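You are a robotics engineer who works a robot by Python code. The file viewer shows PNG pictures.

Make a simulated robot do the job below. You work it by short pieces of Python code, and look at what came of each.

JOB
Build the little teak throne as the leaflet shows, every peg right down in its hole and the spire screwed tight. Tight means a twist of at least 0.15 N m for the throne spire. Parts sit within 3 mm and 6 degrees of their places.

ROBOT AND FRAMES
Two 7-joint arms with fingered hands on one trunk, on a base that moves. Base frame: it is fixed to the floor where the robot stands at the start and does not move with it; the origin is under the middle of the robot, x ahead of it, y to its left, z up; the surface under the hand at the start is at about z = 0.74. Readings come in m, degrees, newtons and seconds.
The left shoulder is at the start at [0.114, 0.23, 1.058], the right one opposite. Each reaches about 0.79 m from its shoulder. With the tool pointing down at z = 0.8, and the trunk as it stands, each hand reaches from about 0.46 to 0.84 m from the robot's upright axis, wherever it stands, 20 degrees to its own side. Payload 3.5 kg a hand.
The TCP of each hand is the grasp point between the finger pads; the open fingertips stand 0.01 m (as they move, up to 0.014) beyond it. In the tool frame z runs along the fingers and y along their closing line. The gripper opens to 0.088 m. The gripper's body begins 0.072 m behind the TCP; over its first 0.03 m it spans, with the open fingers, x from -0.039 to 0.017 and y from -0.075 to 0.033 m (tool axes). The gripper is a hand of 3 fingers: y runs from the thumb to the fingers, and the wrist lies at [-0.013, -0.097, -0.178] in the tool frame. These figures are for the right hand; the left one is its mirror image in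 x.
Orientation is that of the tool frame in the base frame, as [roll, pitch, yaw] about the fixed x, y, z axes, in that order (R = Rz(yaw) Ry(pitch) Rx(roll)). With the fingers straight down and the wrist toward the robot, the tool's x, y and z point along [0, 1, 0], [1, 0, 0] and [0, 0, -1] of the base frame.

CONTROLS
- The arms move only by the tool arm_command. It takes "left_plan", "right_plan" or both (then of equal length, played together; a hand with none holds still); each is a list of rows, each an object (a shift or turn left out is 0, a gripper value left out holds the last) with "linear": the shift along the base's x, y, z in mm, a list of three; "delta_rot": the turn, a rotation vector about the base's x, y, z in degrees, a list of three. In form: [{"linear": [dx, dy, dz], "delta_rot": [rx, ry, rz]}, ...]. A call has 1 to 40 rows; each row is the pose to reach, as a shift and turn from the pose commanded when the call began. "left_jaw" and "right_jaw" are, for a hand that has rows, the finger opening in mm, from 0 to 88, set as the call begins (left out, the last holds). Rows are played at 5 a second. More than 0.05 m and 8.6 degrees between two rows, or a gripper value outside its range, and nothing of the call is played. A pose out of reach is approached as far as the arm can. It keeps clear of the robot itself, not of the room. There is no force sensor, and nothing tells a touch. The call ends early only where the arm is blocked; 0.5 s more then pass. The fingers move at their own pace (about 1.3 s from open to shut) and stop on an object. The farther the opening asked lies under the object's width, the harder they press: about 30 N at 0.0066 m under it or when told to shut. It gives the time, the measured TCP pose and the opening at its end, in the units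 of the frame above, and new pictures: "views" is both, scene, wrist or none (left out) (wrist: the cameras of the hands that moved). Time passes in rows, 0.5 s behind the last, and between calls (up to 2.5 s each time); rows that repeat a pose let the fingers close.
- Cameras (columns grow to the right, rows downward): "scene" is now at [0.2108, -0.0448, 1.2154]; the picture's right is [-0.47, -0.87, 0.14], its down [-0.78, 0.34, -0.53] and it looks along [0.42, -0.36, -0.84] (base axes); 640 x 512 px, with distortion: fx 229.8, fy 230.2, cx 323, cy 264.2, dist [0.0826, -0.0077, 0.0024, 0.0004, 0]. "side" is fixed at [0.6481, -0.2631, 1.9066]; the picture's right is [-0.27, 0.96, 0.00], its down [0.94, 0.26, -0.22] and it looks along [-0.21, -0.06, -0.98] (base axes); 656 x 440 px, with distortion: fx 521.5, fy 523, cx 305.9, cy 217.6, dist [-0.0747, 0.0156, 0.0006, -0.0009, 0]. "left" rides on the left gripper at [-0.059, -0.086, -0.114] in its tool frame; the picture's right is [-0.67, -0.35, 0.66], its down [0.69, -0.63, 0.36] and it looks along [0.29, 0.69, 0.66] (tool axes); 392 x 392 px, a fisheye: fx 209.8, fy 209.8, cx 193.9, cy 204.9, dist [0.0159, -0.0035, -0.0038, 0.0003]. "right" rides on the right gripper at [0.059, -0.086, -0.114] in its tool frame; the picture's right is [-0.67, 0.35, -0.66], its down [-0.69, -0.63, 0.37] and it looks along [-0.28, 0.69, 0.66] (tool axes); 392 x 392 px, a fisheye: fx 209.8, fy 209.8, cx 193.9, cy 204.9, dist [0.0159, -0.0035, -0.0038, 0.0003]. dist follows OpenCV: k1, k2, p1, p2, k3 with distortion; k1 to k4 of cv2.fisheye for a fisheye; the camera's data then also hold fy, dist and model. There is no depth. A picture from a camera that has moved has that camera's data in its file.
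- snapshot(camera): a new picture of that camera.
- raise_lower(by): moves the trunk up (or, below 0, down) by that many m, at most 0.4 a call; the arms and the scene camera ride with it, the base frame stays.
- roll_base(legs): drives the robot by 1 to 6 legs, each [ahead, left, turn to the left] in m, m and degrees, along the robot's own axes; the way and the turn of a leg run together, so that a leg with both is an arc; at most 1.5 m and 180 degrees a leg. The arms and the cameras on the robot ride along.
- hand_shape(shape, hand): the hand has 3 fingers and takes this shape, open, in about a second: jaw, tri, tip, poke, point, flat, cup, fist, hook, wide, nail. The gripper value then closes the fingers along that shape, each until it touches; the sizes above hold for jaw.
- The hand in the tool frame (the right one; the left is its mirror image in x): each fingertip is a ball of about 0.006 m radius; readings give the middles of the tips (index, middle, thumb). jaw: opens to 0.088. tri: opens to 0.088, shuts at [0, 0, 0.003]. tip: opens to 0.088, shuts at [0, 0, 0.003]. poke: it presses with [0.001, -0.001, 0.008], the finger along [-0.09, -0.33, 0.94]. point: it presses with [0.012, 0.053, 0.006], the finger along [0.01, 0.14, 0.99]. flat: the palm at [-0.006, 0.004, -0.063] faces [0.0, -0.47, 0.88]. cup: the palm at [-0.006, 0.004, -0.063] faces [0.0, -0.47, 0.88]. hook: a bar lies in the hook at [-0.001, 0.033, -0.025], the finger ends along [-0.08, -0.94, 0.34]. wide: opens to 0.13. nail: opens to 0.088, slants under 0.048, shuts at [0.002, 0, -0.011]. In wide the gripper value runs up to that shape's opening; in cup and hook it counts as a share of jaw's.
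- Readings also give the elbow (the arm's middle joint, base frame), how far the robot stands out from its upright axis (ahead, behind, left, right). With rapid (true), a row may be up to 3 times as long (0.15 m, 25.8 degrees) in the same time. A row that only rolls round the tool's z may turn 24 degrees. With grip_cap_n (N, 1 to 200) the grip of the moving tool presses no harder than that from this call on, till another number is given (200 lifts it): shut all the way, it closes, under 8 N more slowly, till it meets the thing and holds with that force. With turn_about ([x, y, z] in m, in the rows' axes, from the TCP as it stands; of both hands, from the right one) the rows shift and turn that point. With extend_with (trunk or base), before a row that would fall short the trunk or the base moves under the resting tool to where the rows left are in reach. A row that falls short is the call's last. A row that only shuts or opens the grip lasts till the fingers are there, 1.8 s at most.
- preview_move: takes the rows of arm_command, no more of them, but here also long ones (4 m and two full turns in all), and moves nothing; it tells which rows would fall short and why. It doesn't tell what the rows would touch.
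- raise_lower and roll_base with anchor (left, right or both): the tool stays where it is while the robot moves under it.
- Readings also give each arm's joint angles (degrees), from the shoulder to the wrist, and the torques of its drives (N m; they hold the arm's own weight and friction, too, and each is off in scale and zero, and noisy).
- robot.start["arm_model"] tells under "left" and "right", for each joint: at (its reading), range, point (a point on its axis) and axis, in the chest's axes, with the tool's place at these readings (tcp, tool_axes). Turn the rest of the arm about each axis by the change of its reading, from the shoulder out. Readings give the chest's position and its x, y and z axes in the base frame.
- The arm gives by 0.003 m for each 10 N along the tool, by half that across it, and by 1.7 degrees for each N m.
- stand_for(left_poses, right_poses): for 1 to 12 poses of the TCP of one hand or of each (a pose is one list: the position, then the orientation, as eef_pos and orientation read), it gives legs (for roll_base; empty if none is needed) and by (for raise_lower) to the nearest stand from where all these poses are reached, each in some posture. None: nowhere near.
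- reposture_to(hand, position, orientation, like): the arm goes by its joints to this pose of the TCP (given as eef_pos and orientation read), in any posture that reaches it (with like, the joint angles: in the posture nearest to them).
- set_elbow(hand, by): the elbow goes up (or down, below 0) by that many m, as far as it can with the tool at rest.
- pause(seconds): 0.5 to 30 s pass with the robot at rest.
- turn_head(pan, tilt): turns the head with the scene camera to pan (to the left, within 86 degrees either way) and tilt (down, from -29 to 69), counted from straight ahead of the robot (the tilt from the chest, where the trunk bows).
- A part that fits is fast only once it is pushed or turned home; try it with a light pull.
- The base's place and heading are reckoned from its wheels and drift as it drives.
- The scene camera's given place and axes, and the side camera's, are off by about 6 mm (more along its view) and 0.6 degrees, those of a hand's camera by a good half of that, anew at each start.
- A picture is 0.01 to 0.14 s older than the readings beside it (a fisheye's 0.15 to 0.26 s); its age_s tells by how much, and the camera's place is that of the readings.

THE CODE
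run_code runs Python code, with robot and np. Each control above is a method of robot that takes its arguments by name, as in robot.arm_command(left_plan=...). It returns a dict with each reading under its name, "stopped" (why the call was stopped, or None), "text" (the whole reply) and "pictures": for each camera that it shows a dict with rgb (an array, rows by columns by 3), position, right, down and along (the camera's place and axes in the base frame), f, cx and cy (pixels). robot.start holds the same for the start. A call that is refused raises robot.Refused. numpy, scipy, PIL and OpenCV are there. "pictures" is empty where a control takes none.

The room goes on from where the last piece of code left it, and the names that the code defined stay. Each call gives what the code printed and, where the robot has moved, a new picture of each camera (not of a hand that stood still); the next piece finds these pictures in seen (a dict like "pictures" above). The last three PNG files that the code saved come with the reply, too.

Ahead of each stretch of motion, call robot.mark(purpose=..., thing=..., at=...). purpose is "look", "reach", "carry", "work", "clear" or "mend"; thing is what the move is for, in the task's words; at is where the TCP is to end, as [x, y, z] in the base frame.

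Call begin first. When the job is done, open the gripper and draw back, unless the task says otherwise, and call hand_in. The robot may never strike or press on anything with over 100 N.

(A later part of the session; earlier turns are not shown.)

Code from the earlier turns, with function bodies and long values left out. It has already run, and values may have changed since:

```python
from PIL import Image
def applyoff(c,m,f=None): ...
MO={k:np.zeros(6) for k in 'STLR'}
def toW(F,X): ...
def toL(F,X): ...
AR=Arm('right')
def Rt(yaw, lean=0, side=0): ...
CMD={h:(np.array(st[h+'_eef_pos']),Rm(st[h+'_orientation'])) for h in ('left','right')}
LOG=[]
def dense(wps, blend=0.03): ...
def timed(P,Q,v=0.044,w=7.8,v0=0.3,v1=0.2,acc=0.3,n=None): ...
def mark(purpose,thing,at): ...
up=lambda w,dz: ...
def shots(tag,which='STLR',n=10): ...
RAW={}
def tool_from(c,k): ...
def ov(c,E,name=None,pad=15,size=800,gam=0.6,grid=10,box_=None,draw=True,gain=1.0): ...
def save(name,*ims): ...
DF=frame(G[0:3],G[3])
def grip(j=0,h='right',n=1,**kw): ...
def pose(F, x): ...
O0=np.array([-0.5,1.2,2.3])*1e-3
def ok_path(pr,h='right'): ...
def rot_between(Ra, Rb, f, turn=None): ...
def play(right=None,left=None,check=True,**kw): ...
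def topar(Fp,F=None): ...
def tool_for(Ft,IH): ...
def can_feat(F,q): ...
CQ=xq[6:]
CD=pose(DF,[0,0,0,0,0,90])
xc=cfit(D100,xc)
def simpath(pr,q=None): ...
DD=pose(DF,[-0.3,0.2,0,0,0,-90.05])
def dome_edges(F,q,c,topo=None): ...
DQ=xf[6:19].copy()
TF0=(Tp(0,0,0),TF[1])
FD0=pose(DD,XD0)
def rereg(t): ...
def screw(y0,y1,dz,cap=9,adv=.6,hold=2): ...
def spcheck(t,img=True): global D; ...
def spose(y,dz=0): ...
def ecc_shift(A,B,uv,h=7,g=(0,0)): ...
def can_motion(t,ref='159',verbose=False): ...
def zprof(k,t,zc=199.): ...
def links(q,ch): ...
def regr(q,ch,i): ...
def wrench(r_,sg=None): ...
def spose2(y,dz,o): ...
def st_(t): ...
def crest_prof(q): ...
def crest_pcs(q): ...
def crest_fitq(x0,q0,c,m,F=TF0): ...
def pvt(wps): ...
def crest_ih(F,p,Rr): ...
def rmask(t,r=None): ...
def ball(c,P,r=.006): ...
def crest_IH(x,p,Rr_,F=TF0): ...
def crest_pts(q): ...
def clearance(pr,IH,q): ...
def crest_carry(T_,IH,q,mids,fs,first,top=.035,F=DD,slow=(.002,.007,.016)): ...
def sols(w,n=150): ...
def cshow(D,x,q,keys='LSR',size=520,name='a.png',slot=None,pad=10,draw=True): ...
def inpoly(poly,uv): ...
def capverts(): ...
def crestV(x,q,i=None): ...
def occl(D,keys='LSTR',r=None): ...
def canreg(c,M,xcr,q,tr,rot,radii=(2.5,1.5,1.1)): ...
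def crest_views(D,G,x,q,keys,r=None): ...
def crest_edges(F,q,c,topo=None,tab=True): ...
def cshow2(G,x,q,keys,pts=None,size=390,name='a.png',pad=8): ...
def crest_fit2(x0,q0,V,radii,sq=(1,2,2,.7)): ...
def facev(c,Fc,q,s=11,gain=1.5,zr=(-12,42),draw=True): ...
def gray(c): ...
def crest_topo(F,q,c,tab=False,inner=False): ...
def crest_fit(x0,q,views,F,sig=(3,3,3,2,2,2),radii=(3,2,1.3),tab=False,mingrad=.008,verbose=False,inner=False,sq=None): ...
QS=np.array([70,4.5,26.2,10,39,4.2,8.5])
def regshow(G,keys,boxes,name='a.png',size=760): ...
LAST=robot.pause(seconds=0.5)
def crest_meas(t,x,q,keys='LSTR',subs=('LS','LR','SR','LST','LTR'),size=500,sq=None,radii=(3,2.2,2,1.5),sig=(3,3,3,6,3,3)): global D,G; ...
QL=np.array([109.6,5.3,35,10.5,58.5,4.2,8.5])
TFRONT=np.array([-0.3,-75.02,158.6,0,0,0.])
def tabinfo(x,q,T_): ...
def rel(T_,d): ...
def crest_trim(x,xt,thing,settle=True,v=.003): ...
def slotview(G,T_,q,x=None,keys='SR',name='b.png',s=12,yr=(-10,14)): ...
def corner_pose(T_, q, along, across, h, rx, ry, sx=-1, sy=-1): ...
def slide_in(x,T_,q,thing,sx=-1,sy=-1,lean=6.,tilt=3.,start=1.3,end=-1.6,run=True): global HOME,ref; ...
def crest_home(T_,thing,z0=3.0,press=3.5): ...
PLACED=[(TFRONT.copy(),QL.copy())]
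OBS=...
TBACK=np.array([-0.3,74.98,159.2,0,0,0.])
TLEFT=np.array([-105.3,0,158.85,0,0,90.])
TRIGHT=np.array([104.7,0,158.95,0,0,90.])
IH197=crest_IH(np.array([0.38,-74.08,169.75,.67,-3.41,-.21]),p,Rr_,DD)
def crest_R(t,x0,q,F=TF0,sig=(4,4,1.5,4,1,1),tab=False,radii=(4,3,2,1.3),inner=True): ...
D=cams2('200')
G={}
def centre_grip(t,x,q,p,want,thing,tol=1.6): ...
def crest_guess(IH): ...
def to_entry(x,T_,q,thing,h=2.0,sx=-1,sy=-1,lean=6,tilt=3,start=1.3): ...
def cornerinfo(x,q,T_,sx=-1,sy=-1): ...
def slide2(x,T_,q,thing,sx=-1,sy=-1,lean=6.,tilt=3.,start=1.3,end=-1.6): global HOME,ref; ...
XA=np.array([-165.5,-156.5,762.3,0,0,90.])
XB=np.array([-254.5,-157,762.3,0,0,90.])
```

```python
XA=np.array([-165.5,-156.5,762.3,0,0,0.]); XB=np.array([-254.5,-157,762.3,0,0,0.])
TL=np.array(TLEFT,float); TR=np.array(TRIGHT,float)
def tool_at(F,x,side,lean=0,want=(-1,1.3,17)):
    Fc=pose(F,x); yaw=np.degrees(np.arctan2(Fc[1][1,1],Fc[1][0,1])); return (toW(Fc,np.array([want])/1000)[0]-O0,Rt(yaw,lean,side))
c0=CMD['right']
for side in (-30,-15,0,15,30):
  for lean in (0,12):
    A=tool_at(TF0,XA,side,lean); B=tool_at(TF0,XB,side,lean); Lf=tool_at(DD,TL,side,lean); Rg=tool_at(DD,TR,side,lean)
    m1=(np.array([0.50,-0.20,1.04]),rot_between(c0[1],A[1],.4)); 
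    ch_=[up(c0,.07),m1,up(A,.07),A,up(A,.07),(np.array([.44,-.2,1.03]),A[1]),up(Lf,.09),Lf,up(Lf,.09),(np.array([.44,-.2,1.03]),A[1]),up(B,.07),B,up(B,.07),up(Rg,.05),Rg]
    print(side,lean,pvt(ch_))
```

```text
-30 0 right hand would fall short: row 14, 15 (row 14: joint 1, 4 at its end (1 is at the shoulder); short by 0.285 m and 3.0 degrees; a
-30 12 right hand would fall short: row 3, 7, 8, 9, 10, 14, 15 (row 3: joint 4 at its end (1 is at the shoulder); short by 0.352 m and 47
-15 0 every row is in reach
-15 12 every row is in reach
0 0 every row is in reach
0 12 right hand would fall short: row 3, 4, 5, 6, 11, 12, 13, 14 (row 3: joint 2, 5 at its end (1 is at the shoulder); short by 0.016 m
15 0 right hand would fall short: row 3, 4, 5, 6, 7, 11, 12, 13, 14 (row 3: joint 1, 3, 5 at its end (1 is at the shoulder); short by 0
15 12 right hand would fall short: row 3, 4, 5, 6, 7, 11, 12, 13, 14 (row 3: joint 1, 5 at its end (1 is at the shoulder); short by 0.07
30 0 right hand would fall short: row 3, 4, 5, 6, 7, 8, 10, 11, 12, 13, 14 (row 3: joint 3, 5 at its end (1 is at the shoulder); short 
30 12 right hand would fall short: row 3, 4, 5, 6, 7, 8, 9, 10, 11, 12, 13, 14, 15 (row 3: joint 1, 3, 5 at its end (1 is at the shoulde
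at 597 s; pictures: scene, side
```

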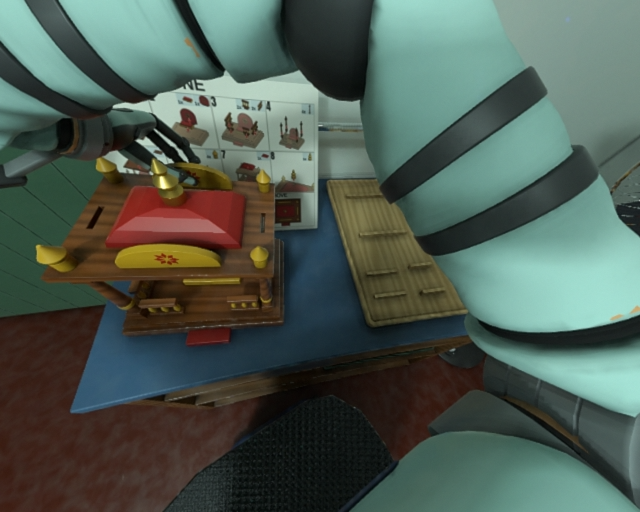

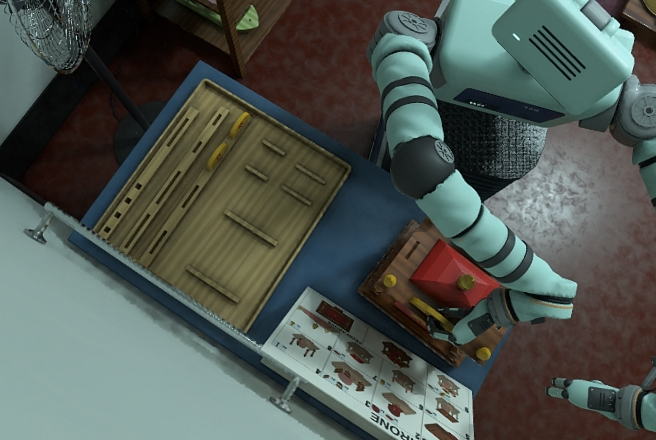

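```python
np.set_printoptions(linewidth=200,suppress=True)
print(AR.rg.T)
side=-14
A=tool_at(TF0,XA,side,0); Lf=tool_at(DD,TL,side,0)
c0=CMD['right']
wps=[up(c0,.002),(c0[0]+[0.004,-0.002,.06],c0[1]),(np.array([0.52,-0.19,1.035]),rot_between(c0[1],A[1],.35)),(np.array([0.38,-0.47,.93]),rot_between(c0[1],A[1],.9)),up(A,.055),A]
pr=[c0,up(c0,.002)]+timed(*dense(wps,[.03,.1,.1,.03]),v0=.4,v1=.04); pr+=[pr[-1]]
print(len(pr),ok_path(pr))
S_=simpath(pr); print(S_[::2].round(2))
IHe=(np.array([0,0,0.]),np.eye(3))
def clear_hand(pr,op=26):
    h=op/2+6
    th=np.array([[0,-h,2,7],[0,-h-5,-16,10],[0,-30,-42,13],[0,-26,-62,18],[7,h,3,7],[-7,h,3,7],[9,h+7,-16,9],[-9,h+7,-16,9],[10,h+12,-36,10],[-10,h+12,-36,10],[0,25,-64,16],[-5,-10,-85,22],[-12,-50,-118,36],[65,-90,-120,24],[30,-75,-115,15]])/1000
    out=[]
    for w in pr:
        P=w[0]+O0+th[:,:3]@w[1].T; rr=th[:,3]
        out.append(round(1000*min((np.linalg.norm(P-o_,axis=1)-rr-r_).min() for o_,r_ in OBS)))
    return out
print(clear_hand(pr))
```

```text
[[ -66.  -23. -147.    2. -164. -164. -172.]
 [ 170.  147.  147.  144.  164.  164.  172.]]
25 (True, 'every row is in reach')
[[   0.57   -0.04    0.96    0.38   -0.16    1.18  135.01   21.28 -106.27   75.58  134.68 -133.56  137.26    0.06]
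 [   0.57   -0.04    0.97    0.38   -0.16    1.19  136.48   21.87 -105.92   74.85  136.   -134.63  136.16    0.26]
 [   0.56   -0.07    1.02    0.37   -0.21    1.22  139.44   31.77 -101.51   84.06  133.79 -134.98  130.64    0.03]
 [   0.54   -0.13    1.03    0.36   -0.31    1.21  134.34   51.81  -91.34  106.88  122.68 -130.44  119.74    0.05]
 [   0.51   -0.2     1.02    0.32   -0.41    1.17  123.3    72.25  -77.53  124.01  113.05 -121.23   98.79    0.2 ]
 [   0.48   -0.27    1.01    0.23   -0.5     1.14  107.51   95.81  -64.02  134.94  105.38  -97.16   65.62    0.  ]
 [   0.45   -0.34    0.98    0.1    -0.51    1.15   96.72  120.94  -65.6   136.54  108.5   -63.04   20.52    0.  ]
 [   0.41   -0.41    0.95    0.03   -0.5     1.14   99.87  134.31  -82.65  128.41  133.62  -54.33  -31.66    0.  ]
 [   0.38   -0.48    0.91    0.02   -0.5     1.12  105.49  137.56  -98.62  115.15  153.14  -66.25  -64.32    0.06]
 [   0.35   -0.53    0.86    0.02   -0.51    1.11  111.36  136.36 -114.49  102.13  161.    -74.97  -83.59    0.15]
 [   0.33   -0.56    0.81    0.03   -0.52    1.08  122.95  135.25 -130.8    93.25  161.    -78.15  -92.59    0.03]
 [   0.33   -0.56    0.78    0.04   -0.52    1.07  126.53  133.6  -139.27   91.4   160.97  -73.48  -98.36    0.  ]
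 [   0.33   -0.56    0.78    0.04   -0.52    1.07  127.15  133.35 -140.58   91.1   161.    -72.83  -99.19    0.15]]
[4, 3, 0, 18, 35, 46, 43, 48, 58, 77, 101, 130, 163, 201, 239, 279, 317, 352, 383, 409, 421, 425, 427, 428, 428]
at 597 s; pictures: scene, side
```

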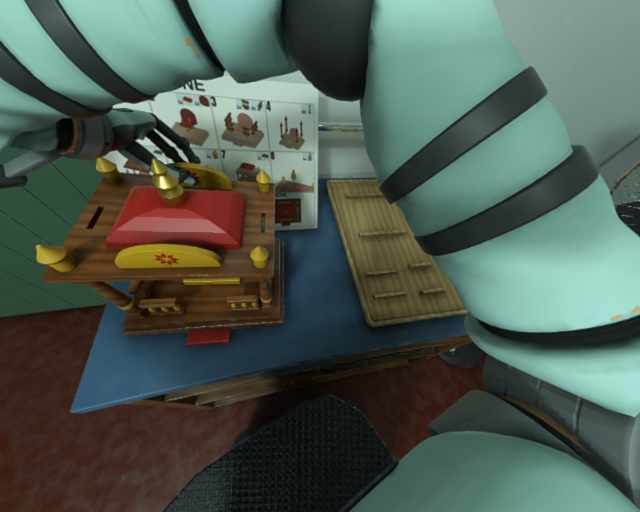

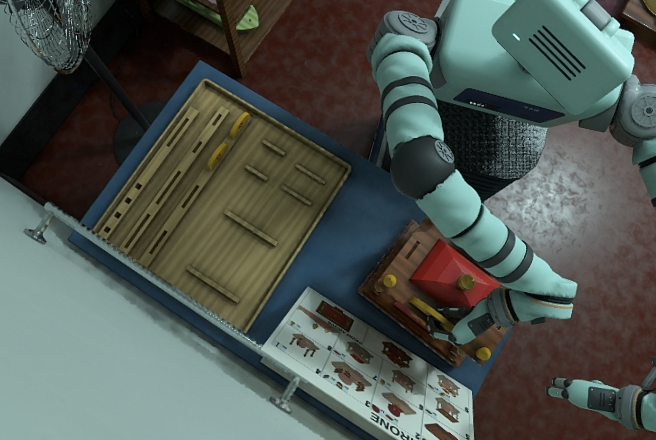

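```python
def reach_plan(X,side,lean=0,first=(0,0,.06),m1=(0.52,-0.19,1.035),m2=(0.38,-0.47,.93),f=(.35,.9)):
    c0=CMD['right']; A=tool_at(TF0,X,side,lean)
    wps=[up(c0,.002),(c0[0]+np.array(first),c0[1]),(np.array(m1),rot_between(c0[1],A[1],f[0])),(np.array(m2),rot_between(c0[1],A[1],f[1])),up(A,.055),A]
    pr=[c0,up(c0,.002)]+timed(*dense(wps,[.03,.1,.1,.03]),v0=.4,v1=.04); return pr+[pr[-1]],A
for side,lean in ((-14,0),(-20,0),(-25,0),(-20,-8),(-14,-8)):
    pr,A=reach_plan(XA,side,lean); S_=simpath(pr); q_=S_[-1,6:13]
    Lf=tool_at(DD,TL,side,lean); Rg=tool_at(DD,TR,side,lean); B=tool_at(TF0,XB,side,lean)
    p2=timed(*dense([A,up(A,.07),(np.array([.44,-.2,1.04]),A[1]),up(Lf,.09),Lf],.05)); S2=simpath(p2,q_)
    p3=timed(*dense([Lf,up(Lf,.09),(np.array([.44,-.2,1.04]),A[1]),up(B,.07),B],.05)); S3=simpath(p3,S2[-1,6:13])
    p4=timed(*dense([B,up(B,.07),(np.array([.40,-.25,1.0]),A[1]),up(Rg,.05),Rg],.05)); S4=simpath(p4,S3[-1,6:13])
    print(side,lean); print(np.array([S[-1,3:] for S in (S_,S2,S3,S4)]).round(2), [S[:,-1].max().round(1) for S in (S_,S2,S3,S4)])
```

```text
-14 0
[[   0.04   -0.52    1.07  127.15  133.35 -140.58   91.1   161.    -72.83  -99.19    0.15]
 [   0.4    -0.27    1.16  124.94   40.26  -87.35   96.69  101.62  -57.52   34.9     0.15]
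 [  -0.02   -0.49    1.1   106.98  144.   -129.97  105.34  161.    -68.58 -106.56    5.14]
 [   0.31   -0.46    1.1    98.57   78.    -59.6   132.73  105.8   -70.56   31.85    0.16]] [np.float64(0.3), np.float64(0.1), np.float64(30.4), np.float64(30.4)]
-20 0
[[   0.03   -0.51    1.07  124.36  136.31 -138.71   94.16  160.88  -67.31 -106.5     0.08]
 [   0.41   -0.27    1.14  119.02   38.87  -79.18   99.54   92.93  -68.25   40.95    0.13]
 [  -0.02   -0.49    1.1   105.26  144.   -130.58  107.33  161.    -61.58 -114.11   18.85]
 [   0.31   -0.46    1.1    96.64   76.72  -56.84  136.13   99.66  -74.84   36.41    0.17]] [np.float64(0.3), np.float64(0.1), np.float64(43.1), np.float64(43.1)]
-25 0
[[   0.01   -0.51    1.07  123.73  139.15 -138.29   96.26  160.65  -63.51 -112.33    0.07]
 [   0.41   -0.26    1.11  114.18   36.92  -73.12  101.71   87.3   -77.35   44.17    0.12]
 [  -0.02   -0.49    1.11  104.68  144.   -131.47  108.77  161.    -56.27 -119.97   31.  ]
 [   0.23   -0.4     1.24  -18.21  144.     50.27  131.55   91.63  -33.63   31.16    0.01]] [np.float64(0.3), np.float64(0.1), np.float64(54.1), np.float64(54.1)]
-20 -8
[[   0.03   -0.51    1.09  115.27  134.78 -131.79  100.86  151.71  -58.53 -103.83    0.1 ]
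 [   0.41   -0.24    1.12  117.71   33.82  -74.67   92.81  101.39  -80.99   37.75    0.12]
 [  -0.02   -0.48    1.14   90.86  143.96 -122.86  114.07  161.    -50.9  -121.35    0.13]
 [   0.35   -0.43    1.05   88.64   64.63  -43.23  131.78  110.24 -100.63   42.67    0.13]] [np.float64(0.3), np.float64(0.1), np.float64(34.6), np.float64(35.1)]
-14 -8
[[   0.05   -0.52    1.11  108.05  129.23 -127.84   98.42  157.06  -60.87 -101.17    0.12]
 [   0.41   -0.24    1.13  117.84   34.35  -75.04   89.69  107.25  -78.51   34.72    0.12]
 [  -0.     -0.49    1.14   90.51  141.29 -120.86  112.31  159.09  -55.46 -111.91    0.21]
 [   0.33   -0.44    1.12  105.4    73.65  -64.71  129.03  112.39  -79.51   34.06    0.15]] [np.float64(0.3), np.float64(0.1), np.float64(21.5), np.float64(22.0)]
at 597 s; pictures: none, as the robot has not moved
```

```python
pr,A=reach_plan(XA,-13,0,first=(-.001,0,.062))
print(len(pr),ok_path(pr),clear_hand(pr))
mark('clear','long crest',pr[4][0])
r=play(right=pr[:2],rj=26)
mark('reach','short crest',A[0]+O0)
r=play(right=pr[2:])
print(r['right_joint angles'],r['right_elbow'])
x,p,Rr_=crest_R('206',XA,QS,sig=(4,4,2,.7,.7,1),radii=(5,3,2,1.3))
```

```text
25 (True, 'every row is in reach') [4, 3, 1, 20, 32, 49, 44, 48, 58, 77, 101, 129, 163, 199, 239, 278, 316, 351, 382, 408, 420, 424, 427, 428, 428]
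t=598.8 right pos [ 0.5708 -0.0387  0.9592] err [0.6 1.8 1. ] rot [-0.07  0.17  0.01] w 24.3 tq [14.16, 5.78, 3.98, -3.24, -0.47, -0.31, -0.02] stop None
t=604.4 right pos [ 0.3325 -0.5567  0.7774] err [0.8 1.5 0.4] rot [ 0.03  0.1  -0.14] w 24.3 tq [1.3, -3.21, 5.18, -0.67, 0.12, 0.15, 0.05] stop None
[120.6, 131.9, -136.2, 92.8, 163.6, -71.4, -100.1] [0.0463, -0.5225, 1.0857]
206 [-167.66 -157.67  764.25   -0.55   -0.09    0.03] tcp in crest [ 1.2  2.9 14. ]
at 604 s; pictures: scene, right, side, a.png
```

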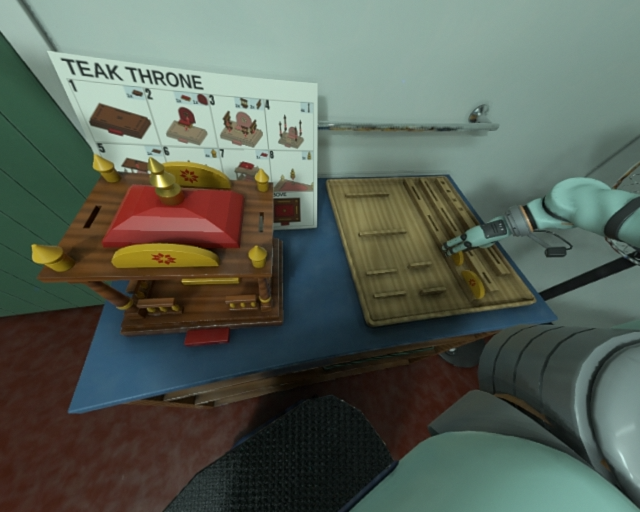

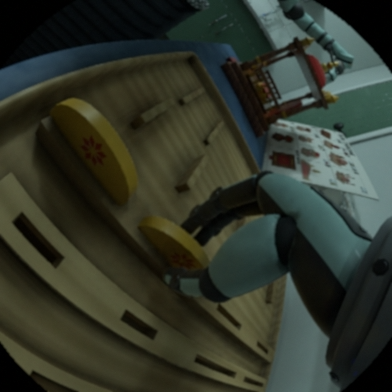

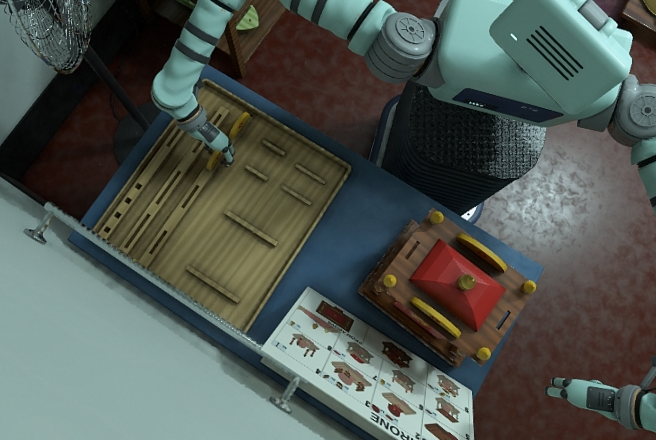

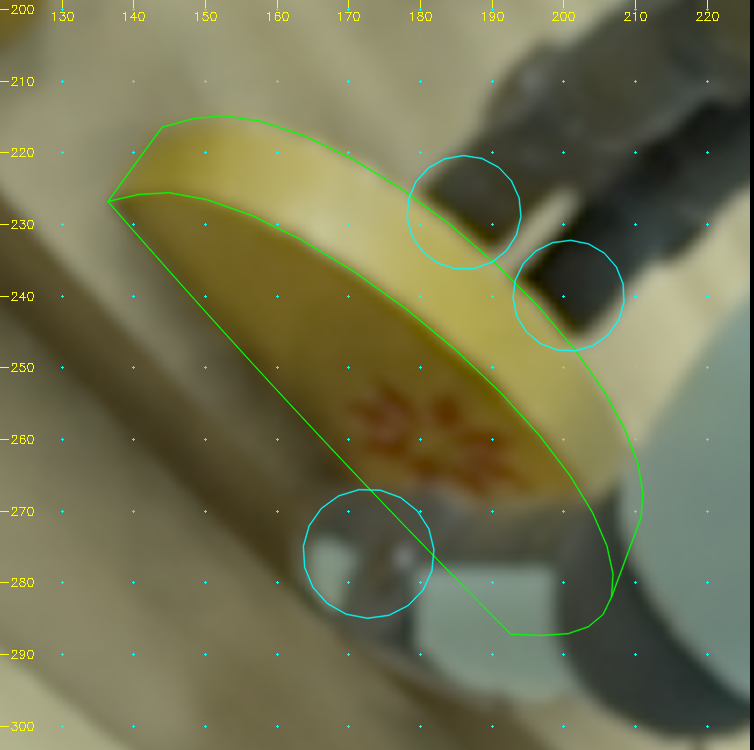

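```python
cR=applyoff(RAW['R206'],MO['R'])
y=crest_fit(XA,QS,[(cR,rmask('206'))],TF0,sig=(4,4,.3,.7,.7,1),radii=(4,3,2,1.3),inner=True,sq=(2,1.5,1.5,.7,.01,.01,.01),verbose=True); print(y.round(2), (toL(pose(TF0,y[:6]),p)*1000).round(1))
yb=crest_fit(XB,QS,[(cR,rmask('206'))],TF0,sig=(4,4,3,.7,.7,1),radii=(6,4,3,2,1.3),inner=True,verbose=True); print(yb.round(2))
yb2=crest_fit(XB,QS,[(cR,rmask('206'))],TF0,sig=(4,4,.3,.7,.7,1),radii=(6,4,3,2,1.3),inner=True,sq=(2,1.5,1.5,.7,.01,.01,.01),verbose=True); print(yb2.round(2))
save('a.png',ov(cR,crest_edges(pose(TF0,yb2[:6]),yb2[6:],cR)[0]+crest_edges(pose(TF0,y[:6]),y[6:],cR)[0],size=900,gain=1.7,pad=10))
print((toL(TF0,cR.p)*1000).round(1))
```

```text
fit [-166.68 -156.53  762.31   -0.11    0.     -0.15   70.19    4.89   27.11   10.16   39.      4.2     8.5 ] 
 sd [0.92 0.39 0.3  0.63 0.65 0.63 1.75 0.88 0.55 0.21 0.01 0.01 0.01] [(74, 0.17)]
[-166.68 -156.53  762.31   -0.11    0.     -0.15   70.19    4.89   27.11   10.16   39.      4.2     8.5 ] [ 0.2  1.9 15.9]
fit [-256.88 -158.23  765.22   -0.04    0.18    1.39] 
 sd [0.12 0.23 0.25 0.26 0.58 0.3 ] [(187, 0.19)]
[-256.88 -158.23  765.22   -0.04    0.18    1.39]
fit [-257.01 -156.24  762.34   -0.01    0.02    1.27   72.19    4.61   26.81   10.16   39.      4.2     8.5 ] 
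 sd [0.11 0.25 0.3  0.65 0.58 0.31 0.53 0.6  0.41 0.18 0.01 0.01 0.01] [(189, 0.16)]
[-257.01 -156.24  762.34   -0.01    0.02    1.27   72.19    4.61   26.81   10.16   39.      4.2     8.5 ]
[-250.  -231.1  872.6]
at 604 s; pictures: a.png
```

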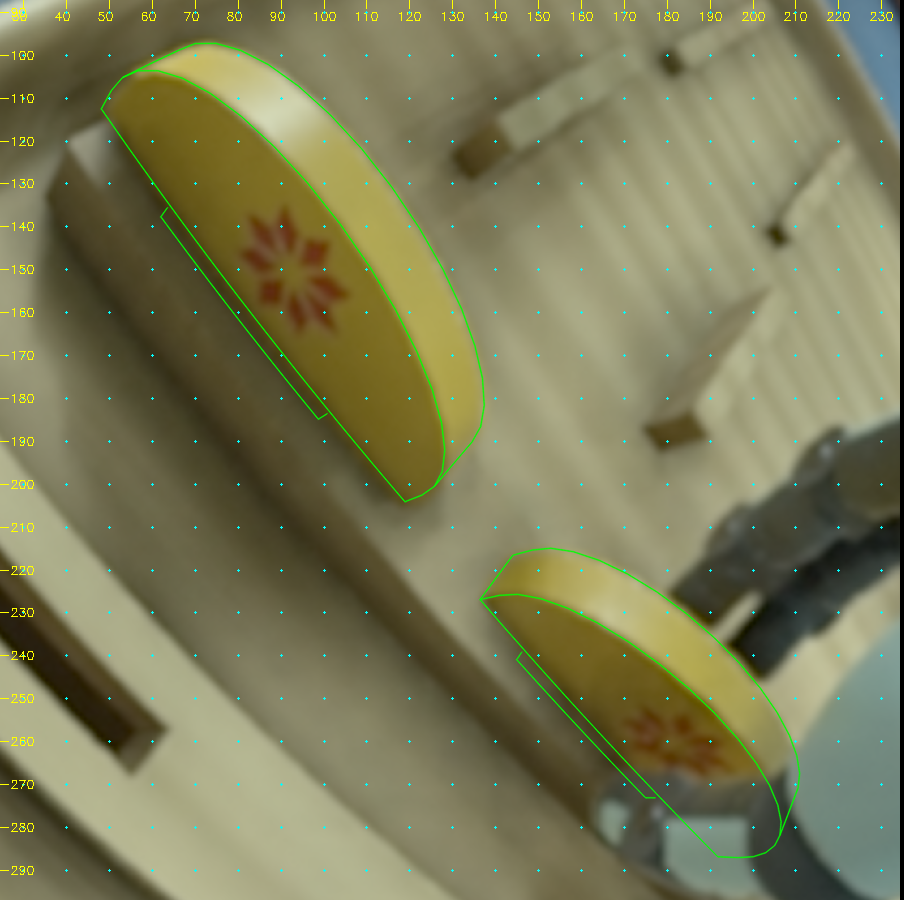

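```python
QS=np.array([71.3,4.6,26.7,10.15,39,4.2,8.5]); XB=np.array([-256.9,-156.8,763.0,0,0,1.2])
mark('reach','short crest',p)
r=grip(0,grip_cap_n=7)
res=crest_R('207',np.array([-166.8,-156.8,763,0,0,0]),QS); IH=crest_IH(*res); print(IH[0]*1000, topar(IH,(np.zeros(3),np.eye(3))).round(1))
```

```text
t=605.9 right pos [ 0.3329 -0.5566  0.7772] err [1.2 1.6 0.2] rot [ 0.03  0.1  -0.14] w 5.1 tq [0.86, -2.63, 5.55, -0.46, 0.3, 0.14, 0.01] stop None
tips [[8.0, 9.2, 4.2], [-7.0, 9.6, 2.8], [0.0, -8.5, 2.7]]
207 [-165.75 -156.79  763.21   -2.39   -0.02    0.21] tcp in crest [-0.5  1.7 14.9]
[ 2.8572 -2.3157 14.516 ] [   2.9   -2.3   14.5   -0.7 -167.    -3.4]
at 606 s; pictures: scene, right, side, a.png
```

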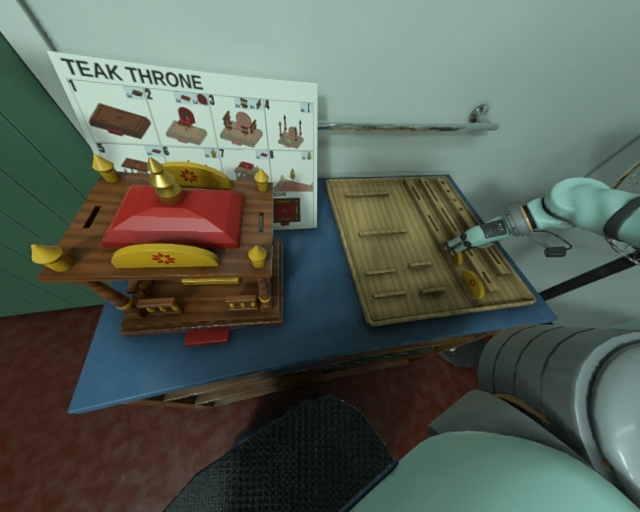

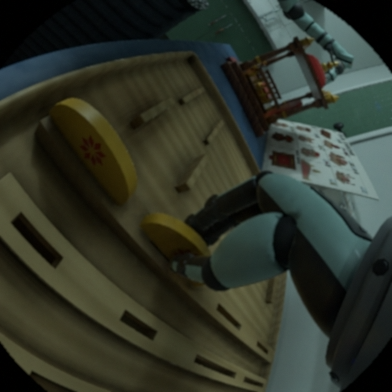

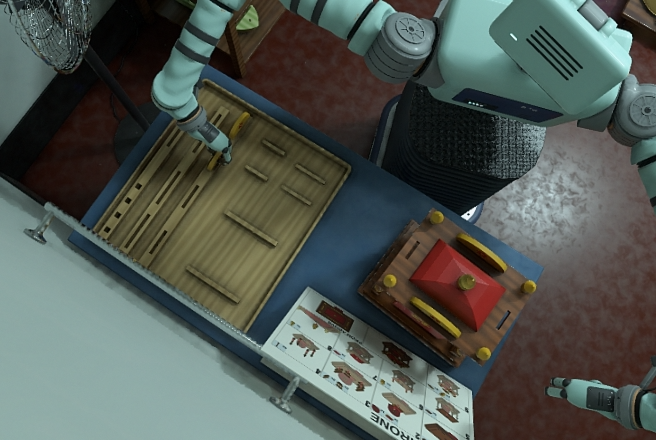

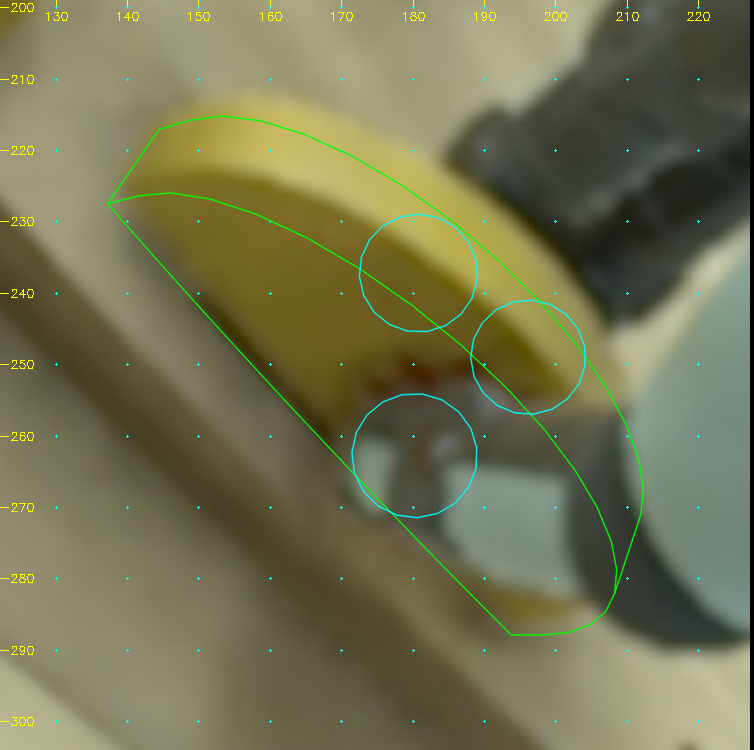

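```python
cR=applyoff(RAW['R207'],MO['R']); p,Rr_=res[1:]
for x0 in ([-166.8,-156.5,763.5,-8,0,0],[-166.8,-156.,764,-14,0,0],[-166.8,-154.,763,-4,0,0]):
    y=crest_fit(np.array(x0,float),QS,[(cR,rmask('207'))],TF0,sig=(1.5,2,1.5,8,2,2),radii=(5,4,3,2,1.3),inner=True,verbose=True); print((toL(pose(TF0,y),p)*1000).round(1))
    tips=np.array([toL(pose(TF0,y),p+Rr_@t_)*1000 for t_ in np.array(LAST['right_fingertips'])]); print(tips.round(1).tolist())
save('a.png',ov(cR,crest_edges(pose(TF0,y),QS,cR)[0],size=800,gain=1.7,pad=12))
```

```text
fit [-166.79 -157.95  763.55  -14.85   -0.73   -1.09] 
 sd [0.66 0.79 1.25 0.99 1.37 1.06] [(50, 0.2)]
[ 0.7 -0.3 14.8]
[[-6.4, 9.9, 11.6], [8.0, 9.4, 16.1], [1.4, -7.8, 10.1]]
fit [-166.66 -158.32  763.95  -14.87   -0.52   -1.6 ] 
 sd [0.63 0.79 1.24 1.08 1.36 1.  ] [(51, 0.19)]
[ 0.5  0.1 14.6]
[[-6.7, 10.3, 11.3], [7.7, 9.9, 15.9], [1.3, -7.4, 9.8]]
fit [-166.24 -157.65  762.79  -14.53    0.48   -1.83] 
 sd [0.63 0.79 1.24 1.09 1.38 0.97] [(53, 0.34)]
[-0.2 -0.7 15.5]
[[-7.3, 9.4, 12.0], [7.0, 9.1, 16.9], [0.7, -8.3, 10.9]]
at 606 s; pictures: a.png
```

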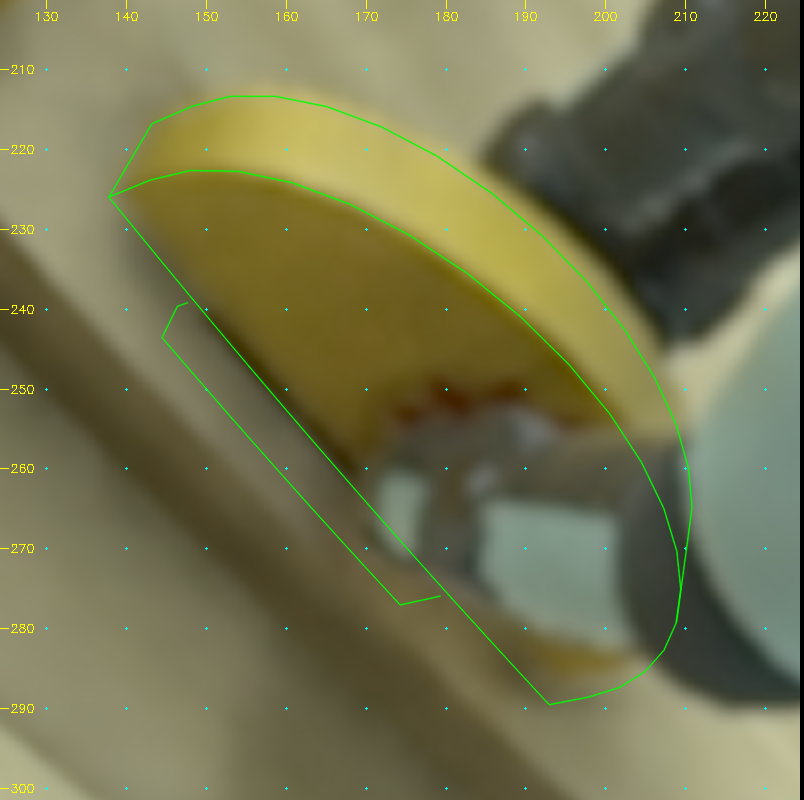

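```python
c0=CMD['right']; ty_=TF0[1][:,1]
pr=[(c0[0]+ty_*a/1000+np.array([0,0,z/1000]),c0[1]) for a,z in ((-1.5,0),(-3,.3),(-3.5,1.5),(-3.5,5),(-3.2,12),(-3,24),(-3,34),(-3,38))]
mark('carry','short crest',pr[-1][0]); r=play(right=pr+[pr[-1]]); print(np.array(r['right_fingertips'])*1000)
C=shots('208','R',15); cR=C['R']; p,Rr_=tool_from(RAW['R208'],'R')
for t0 in (0,-7,-14):
    xg=np.array([-166.8,-157.5,763.5,t0,0,0])+np.r_[toL(TF0,p)*1000-toL(TF0,res[1])*1000,0,0,0]+[0,-t0*-.25+3.5,0,0,0,0]
    y=crest_fit(xg,QS,[(cR,rmask('208'))],TF0,sig=(1.5,2,1.5,8,3,2),radii=(5,4,3,2,1.3),inner=True,tab=True,verbose=True); print((toL(pose(TF0,y),p)*1000).round(1))
    tips=np.array([toL(pose(TF0,y),p+Rr_@t_)*1000 for t_ in np.array(LAST['right_fingertips'])]); print(tips.round(1).tolist())
save('a.png',ov(cR,crest_edges(pose(TF0,y),QS,cR)[0],size=800,gain=1.7,pad=12))
```

```text
t=607.8 right pos [ 0.3305 -0.5618  0.8149] err [-0.3 -0.7 -0.1] rot [ 0.03  0.1  -0.14] w 5.1 tq [1.03, -2.41, 5.47, -1.28, 0.28, 0.18, -0.04] stop None
[[ 8.   9.2  4.2]
 [-6.9  8.9  2.5]
 [-0.1 -8.3  1.4]]
fit [-166.16 -159.75  800.03   -3.53   -2.75   -1.8 ] 
 sd [0.61 0.76 1.14 0.62 1.08 0.78] [(73, 0.23)]
[ 0.2 -0.2 13.8]
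[[-7.2, 9.1, 8.8], [7.2, 8.9, 13.2], [0.8, -8.4, 12.0]]
fit [-166.35 -159.95  800.32   -3.5    -2.6    -1.71] 
 sd [0.61 0.75 1.13 0.61 1.04 0.75] [(73, 0.22)]
[ 0.4  0.  13.5]
[[-7.0, 9.3, 8.5], [7.3, 9.2, 12.9], [0.9, -8.2, 11.7]]
fit [-166.66 -160.19  800.68   -3.4    -2.39   -1.56] 
 sd [0.61 0.75 1.13 0.61 1.03 0.74] [(72, 0.22)]
[ 0.6  0.3 13.2]
[[-6.7, 9.6, 8.1], [7.6, 9.4, 12.5], [1.2, -7.9, 11.3]]
at 608 s; pictures: scene, right, side, a.png
```

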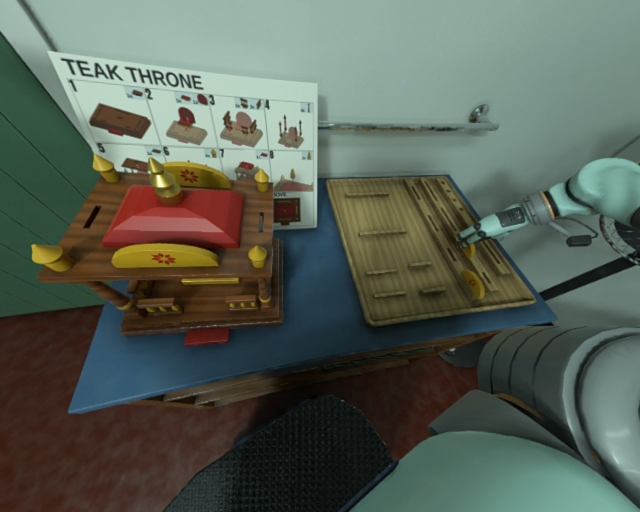

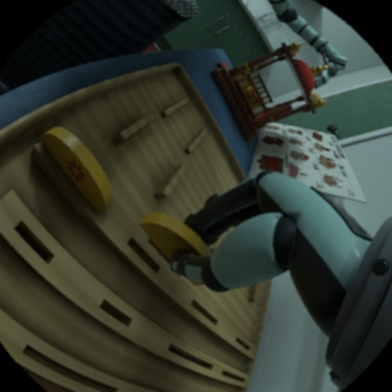

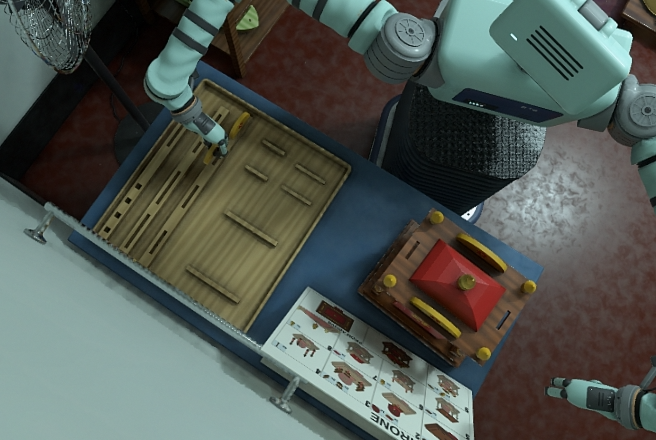

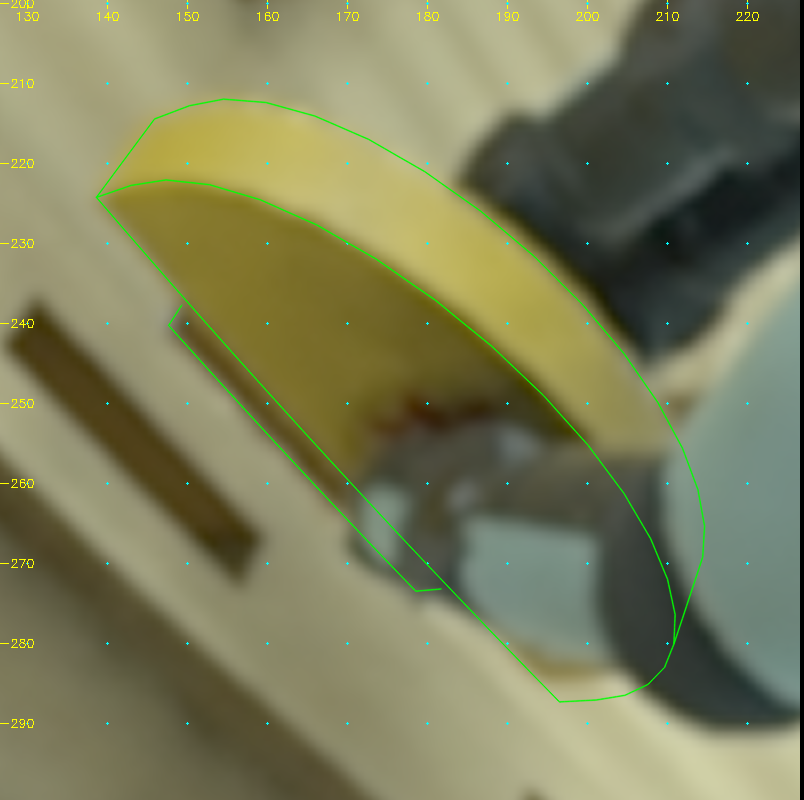

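```python
y=np.array([-166.2,-159.8,800.0,-3.5,-2.0,-1.2]); IH=crest_IH(y,p,Rr_); print(IH[0]*1000)
def rel(T_,d): return topar(pose(pose(DD,np.array(T_,float)),np.array(d,float)),DD)
hov=rel(TL,[0,0,16,0,-2,0]); print(hov)
c0=CMD['right']; tg=tool_for(pose(DD,hov),IH); tg=(tg[0]-O0,tg[1])
m3=toW(DF,np.array([[-62,10,252]])/1000)[0]
wps=[c0,(c0[0]+[.012,.03,.07],c0[1]),(np.array([.40,-.24,1.02]),rot_between(c0[1],tg[1],.6)),(m3,tg[1]),up(tg,.045),tg]
pr=timed(*dense(wps,[.04,.1,.06,.03]),v0=.4,v1=.04); pr+=[pr[-1]]*2
print(len(pr),ok_path(pr)); print(clearance(pr,IH,QS)); print(simpath(pr)[::2].round(2))
```

```text
[ 2.7413 -0.6685 13.5647]
[-105.3      -0.      174.85      1.5708   -1.5708   89.99  ]
25 (True, 'every row is in reach')
[(415, 264, 999), (401, 259, 999), (376, 252, 999), (342, 253, 999), (307, 256, 999), (272, 260, 999), (239, 266, 999), (208, 272, 999), (179, 279, 999), (149, 287, 999), (116, 294, 999), (81, 368, 999), (49, 425, 93), (34, 999, 67), (45, 999, 46), (13, 999, 41), (11, 999, 38), (38, 999, 38), (37, 999, 56), (35, 999, 42), (29, 999, 23), (27, 999, 11), (27, 999, 7), (27, 999, 7), (27, 999, 7)]
[[   0.33   -0.56    0.83    0.03   -0.52    1.08  121.34  135.83 -125.88   94.74  161.    -81.33  -87.56    0.01]
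 [   0.34   -0.52    0.88    0.02   -0.51    1.09  117.34  137.75 -112.35  102.66  160.81  -84.88  -74.74    0.01]
 [   0.36   -0.45    0.92    0.02   -0.51    1.1   115.57  138.38 -102.01  116.77  157.2   -79.59  -60.22    0.02]
 [   0.37   -0.37    0.96    0.03   -0.51    1.11  115.26  134.61  -92.22  127.41  153.51  -73.45  -44.56    0.04]
 [   0.39   -0.3     0.99    0.08   -0.52    1.12  115.84  125.49  -81.67  133.73  148.5   -68.31  -25.62    0.05]
 [   0.4    -0.22    1.02    0.15   -0.52    1.14  117.36  110.72  -73.43  136.28  138.88  -64.86   -3.09    0.05]
 [   0.42   -0.13    1.02    0.24   -0.48    1.16  121.01   92.56  -71.48  135.11  126.12  -64.41   19.38    0.02]
 [   0.43   -0.05    1.03    0.31   -0.42    1.18  125.89   73.86  -73.99  129.26  115.35  -65.29   36.45    0.02]
 [   0.46    0.03    1.03    0.36   -0.35    1.19  128.15   57.23  -76.77  117.12  109.11  -65.48   42.43    0.02]
 [   0.52    0.07    1.02    0.39   -0.3     1.17  125.27   46.08  -77.86  100.74  107.45  -64.31   34.81    0.02]
 [   0.54    0.09    0.98    0.4    -0.28    1.15  121.74   42.19  -79.3    96.88  102.69  -61.38   33.15    0.  ]
 [   0.54    0.09    0.97    0.4    -0.28    1.14  120.28   41.92  -80.11   97.9    99.84  -60.     34.19    0.05]
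 [   0.54    0.09    0.97    0.4    -0.28    1.14  120.28   41.92  -80.11   97.9    99.84  -60.     34.19    0.05]]
at 608 s; pictures: scene, side
```

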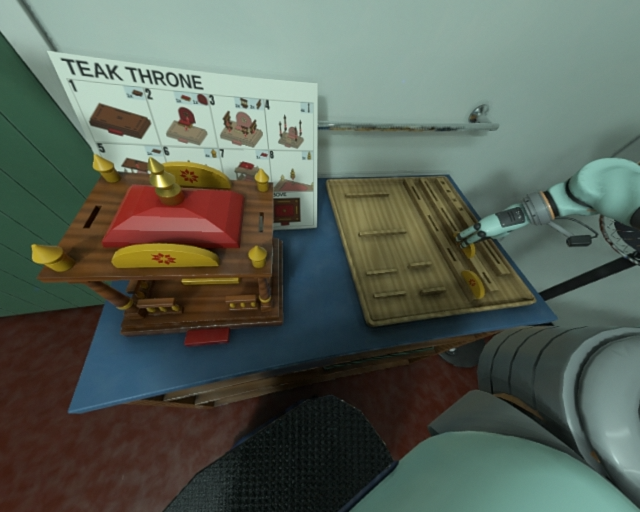

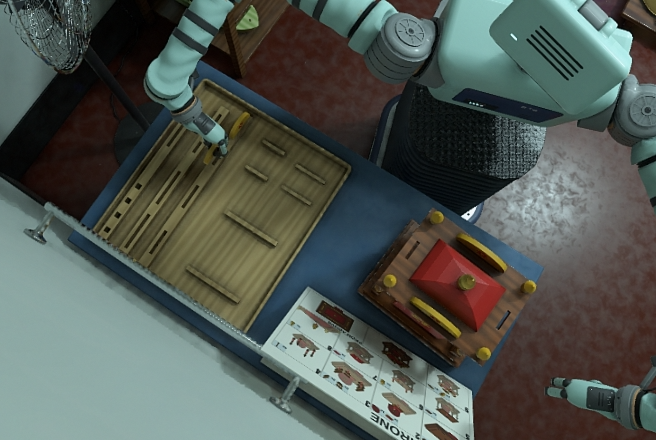

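```python
m3=toW(DF,np.array([[-76,22,272]])/1000)[0]
wps=[c0,(c0[0]+[.012,.03,.07],c0[1]),(np.array([.385,-.24,1.025]),rot_between(c0[1],tg[1],.6)),(m3,tg[1]),up(tg,.05),tg]
pr=timed(*dense(wps,[.04,.1,.05,.03]),v0=.4,v1=.04); pr+=[pr[-1]]*2
cl=clearance(pr,IH,QS); print(len(pr),ok_path(pr)); print(cl)
assert min(c[0] for c in cl)>=24
mark('carry','short crest',tg[0]+O0); r=play(right=pr); print(r['right_joint angles'],r['right_elbow'],np.array(r['right_fingertips'])*1000)
x=crest_meas('209',crest_guess(IH),QS,radii=(5,4,3,2.2,2,1.5)); tabinfo(x,QS,TL)
```

```text
25 (True, 'every row is in reach')
[(414, 265, 999), (400, 258, 999), (374, 253, 999), (339, 255, 999), (304, 261, 999), (271, 267, 999), (238, 275, 999), (207, 284, 999), (175, 293, 999), (143, 303, 999), (111, 312, 999), (78, 386, 999), (49, 465, 89), (44, 999, 81), (45, 999, 64), (28, 999, 70), (31, 999, 61), (49, 999, 54), (41, 999, 63), (37, 999, 44), (29, 999, 24), (27, 999, 12), (27, 999, 7), (27, 999, 7), (27, 999, 7)]
t=613.6 right pos [0.5396 0.0838 0.9667] err [ 0.3 -1.6 -0.2] rot [-0.03 -0.   -0.01] w 4.4 tq [13.49, 4.55, 6.33, -1.39, -0.2, 0.31, -0.01] stop None
[117.5, 41.7, -76.4, 98.7, 98.6, -63.6, 35.5] [0.4045, -0.2829, 1.1333] [[ 7.5  7.9  3.4]
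 [-6.9  8.9  2.5]
 [ 0.6 -9.6  3.4]]
L 14 [ 0.19  0.72 -0.27 -0.1  -0.21 -0.08] 0.05
S 9 [-0.21  0.37  0.13 -0.   -0.01  0.03] 0.13
 reg L [ 0.21  0.42  0.21 -0.07  0.01  0.07]
 reg S [ 0.3  -0.96 -0.61  0.08  0.02  0.11]
 reg T [ 0.3  -0.28  0.71  0.01 -0.01  0.01]
 reg R [-1.38  0.42 -1.    0.03 -0.81 -0.02]
fit [-104.38    1.39  171.99   -1.57   -4.68   93.37] 
 sd [0.18 0.11 0.14 0.68 0.51 0.32] [(39, 0.26), (9, 0.12), (16, 0.45), (58, 0.14)]
  LS [-106.4     1.4   173.1     2.61   -4.25   96.83]
  LR [-104.38    1.41  171.98   -1.76   -5.     93.47]
  SR [-103.66    1.23  172.77   -0.78   -5.1    92.58]
  LST [-105.03    1.65  172.2     1.65   -2.18   93.95]
  LTR [-104.38    1.43  171.97   -1.76   -4.93   93.42]
tab corners rel. slot ends (along, across, height): -x [ 1.75 -2.68  4.04]  +x [ 1.66 -0.31  5.29] tilt [-3.95 -1.96  3.42]
at 614 s; pictures: scene, right, side, a.png
```

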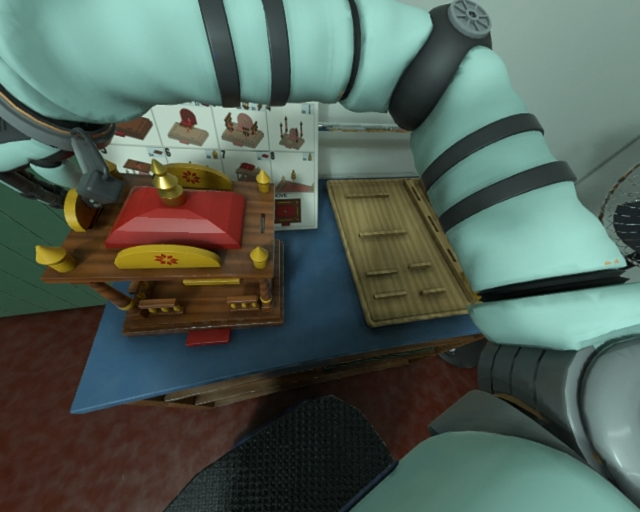

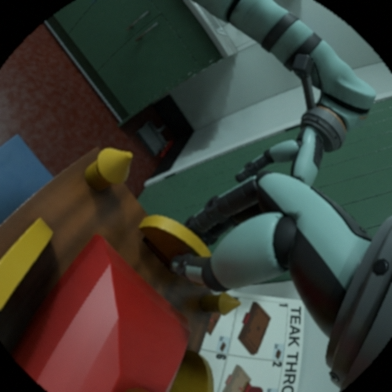

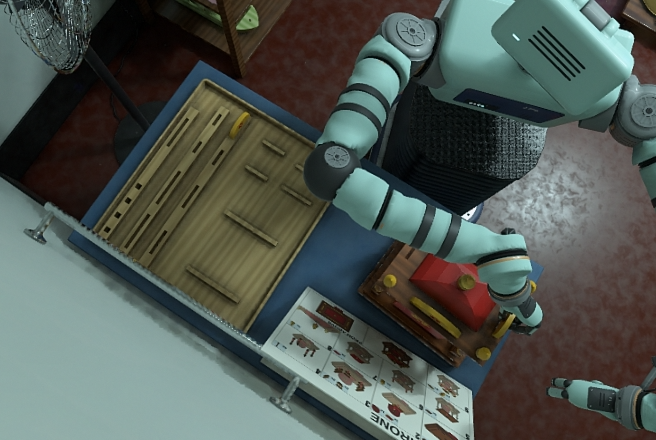

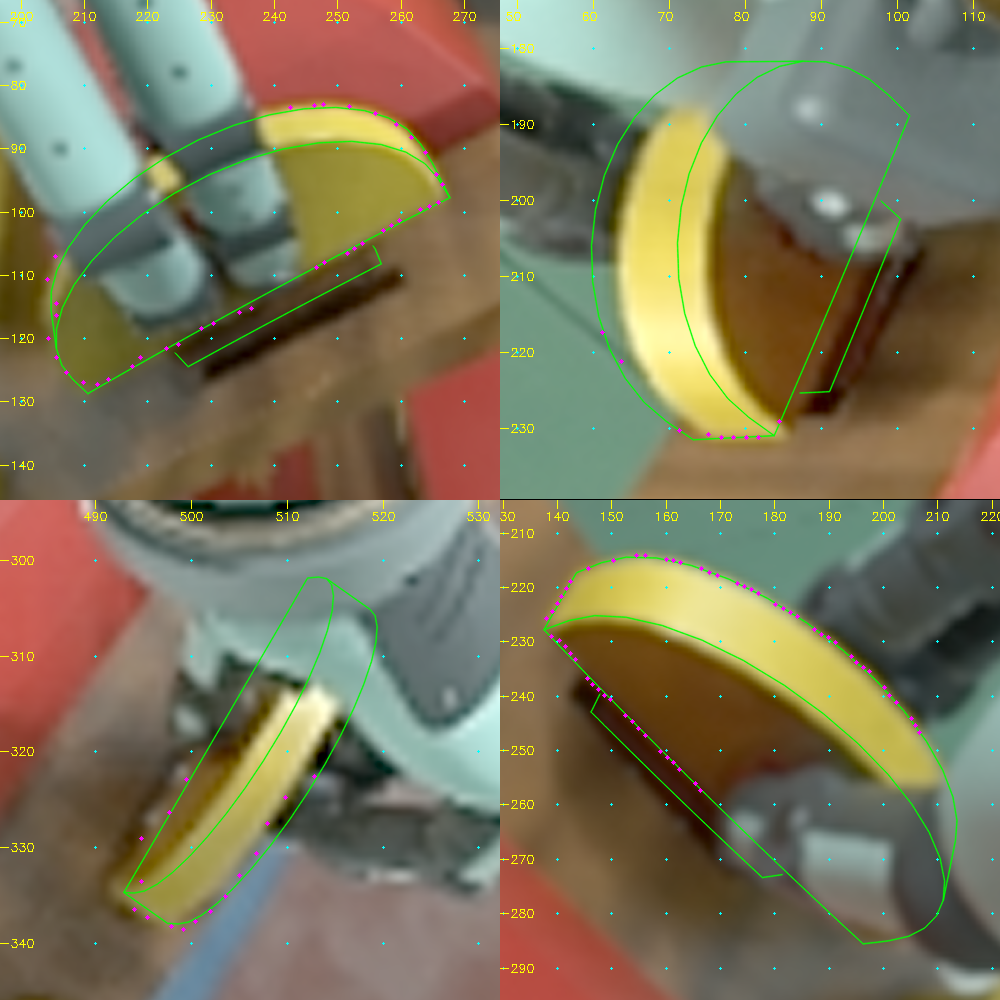

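```python
def fullov(G,x,q,keys,boxes,size=500,name='a.png',gain=1.4):
    ims=[]
    for k,bx in zip(keys,boxes):
        c=G[k]; E=crest_edges(pose(DD,x),q,c)[0]+can_feat(pose(CD,xc),CQ)+dome_edges(FD0,DQ,c)[0]
        for a,b in PLACED: E+=crest_edges(pose(DD,a),b,c,tab=False)[0]
        ims.append(ov(c,E,size=size,gain=gain,box_=bx))
    Image.fromarray(np.vstack([np.hstack(ims[:2]),np.hstack(ims[2:4])]) if len(ims)==4 else np.hstack(ims)).save(name)
fullov(G,x,QS,'LSTR',[(170,40,320,190),(30,160,170,300),(450,270,550,370),(60,140,260,340)],size=600)
for k in 'LSTR': print(k,(toL(pose(DD,TL),G[k].p)*1000).round(0))
```

```text
L [-59. 183. 142.]
S [-250. -242.  278.]
T [ 239. -279.  966.]
R [-82. -85. 115.]
at 614 s; pictures: a.png
```

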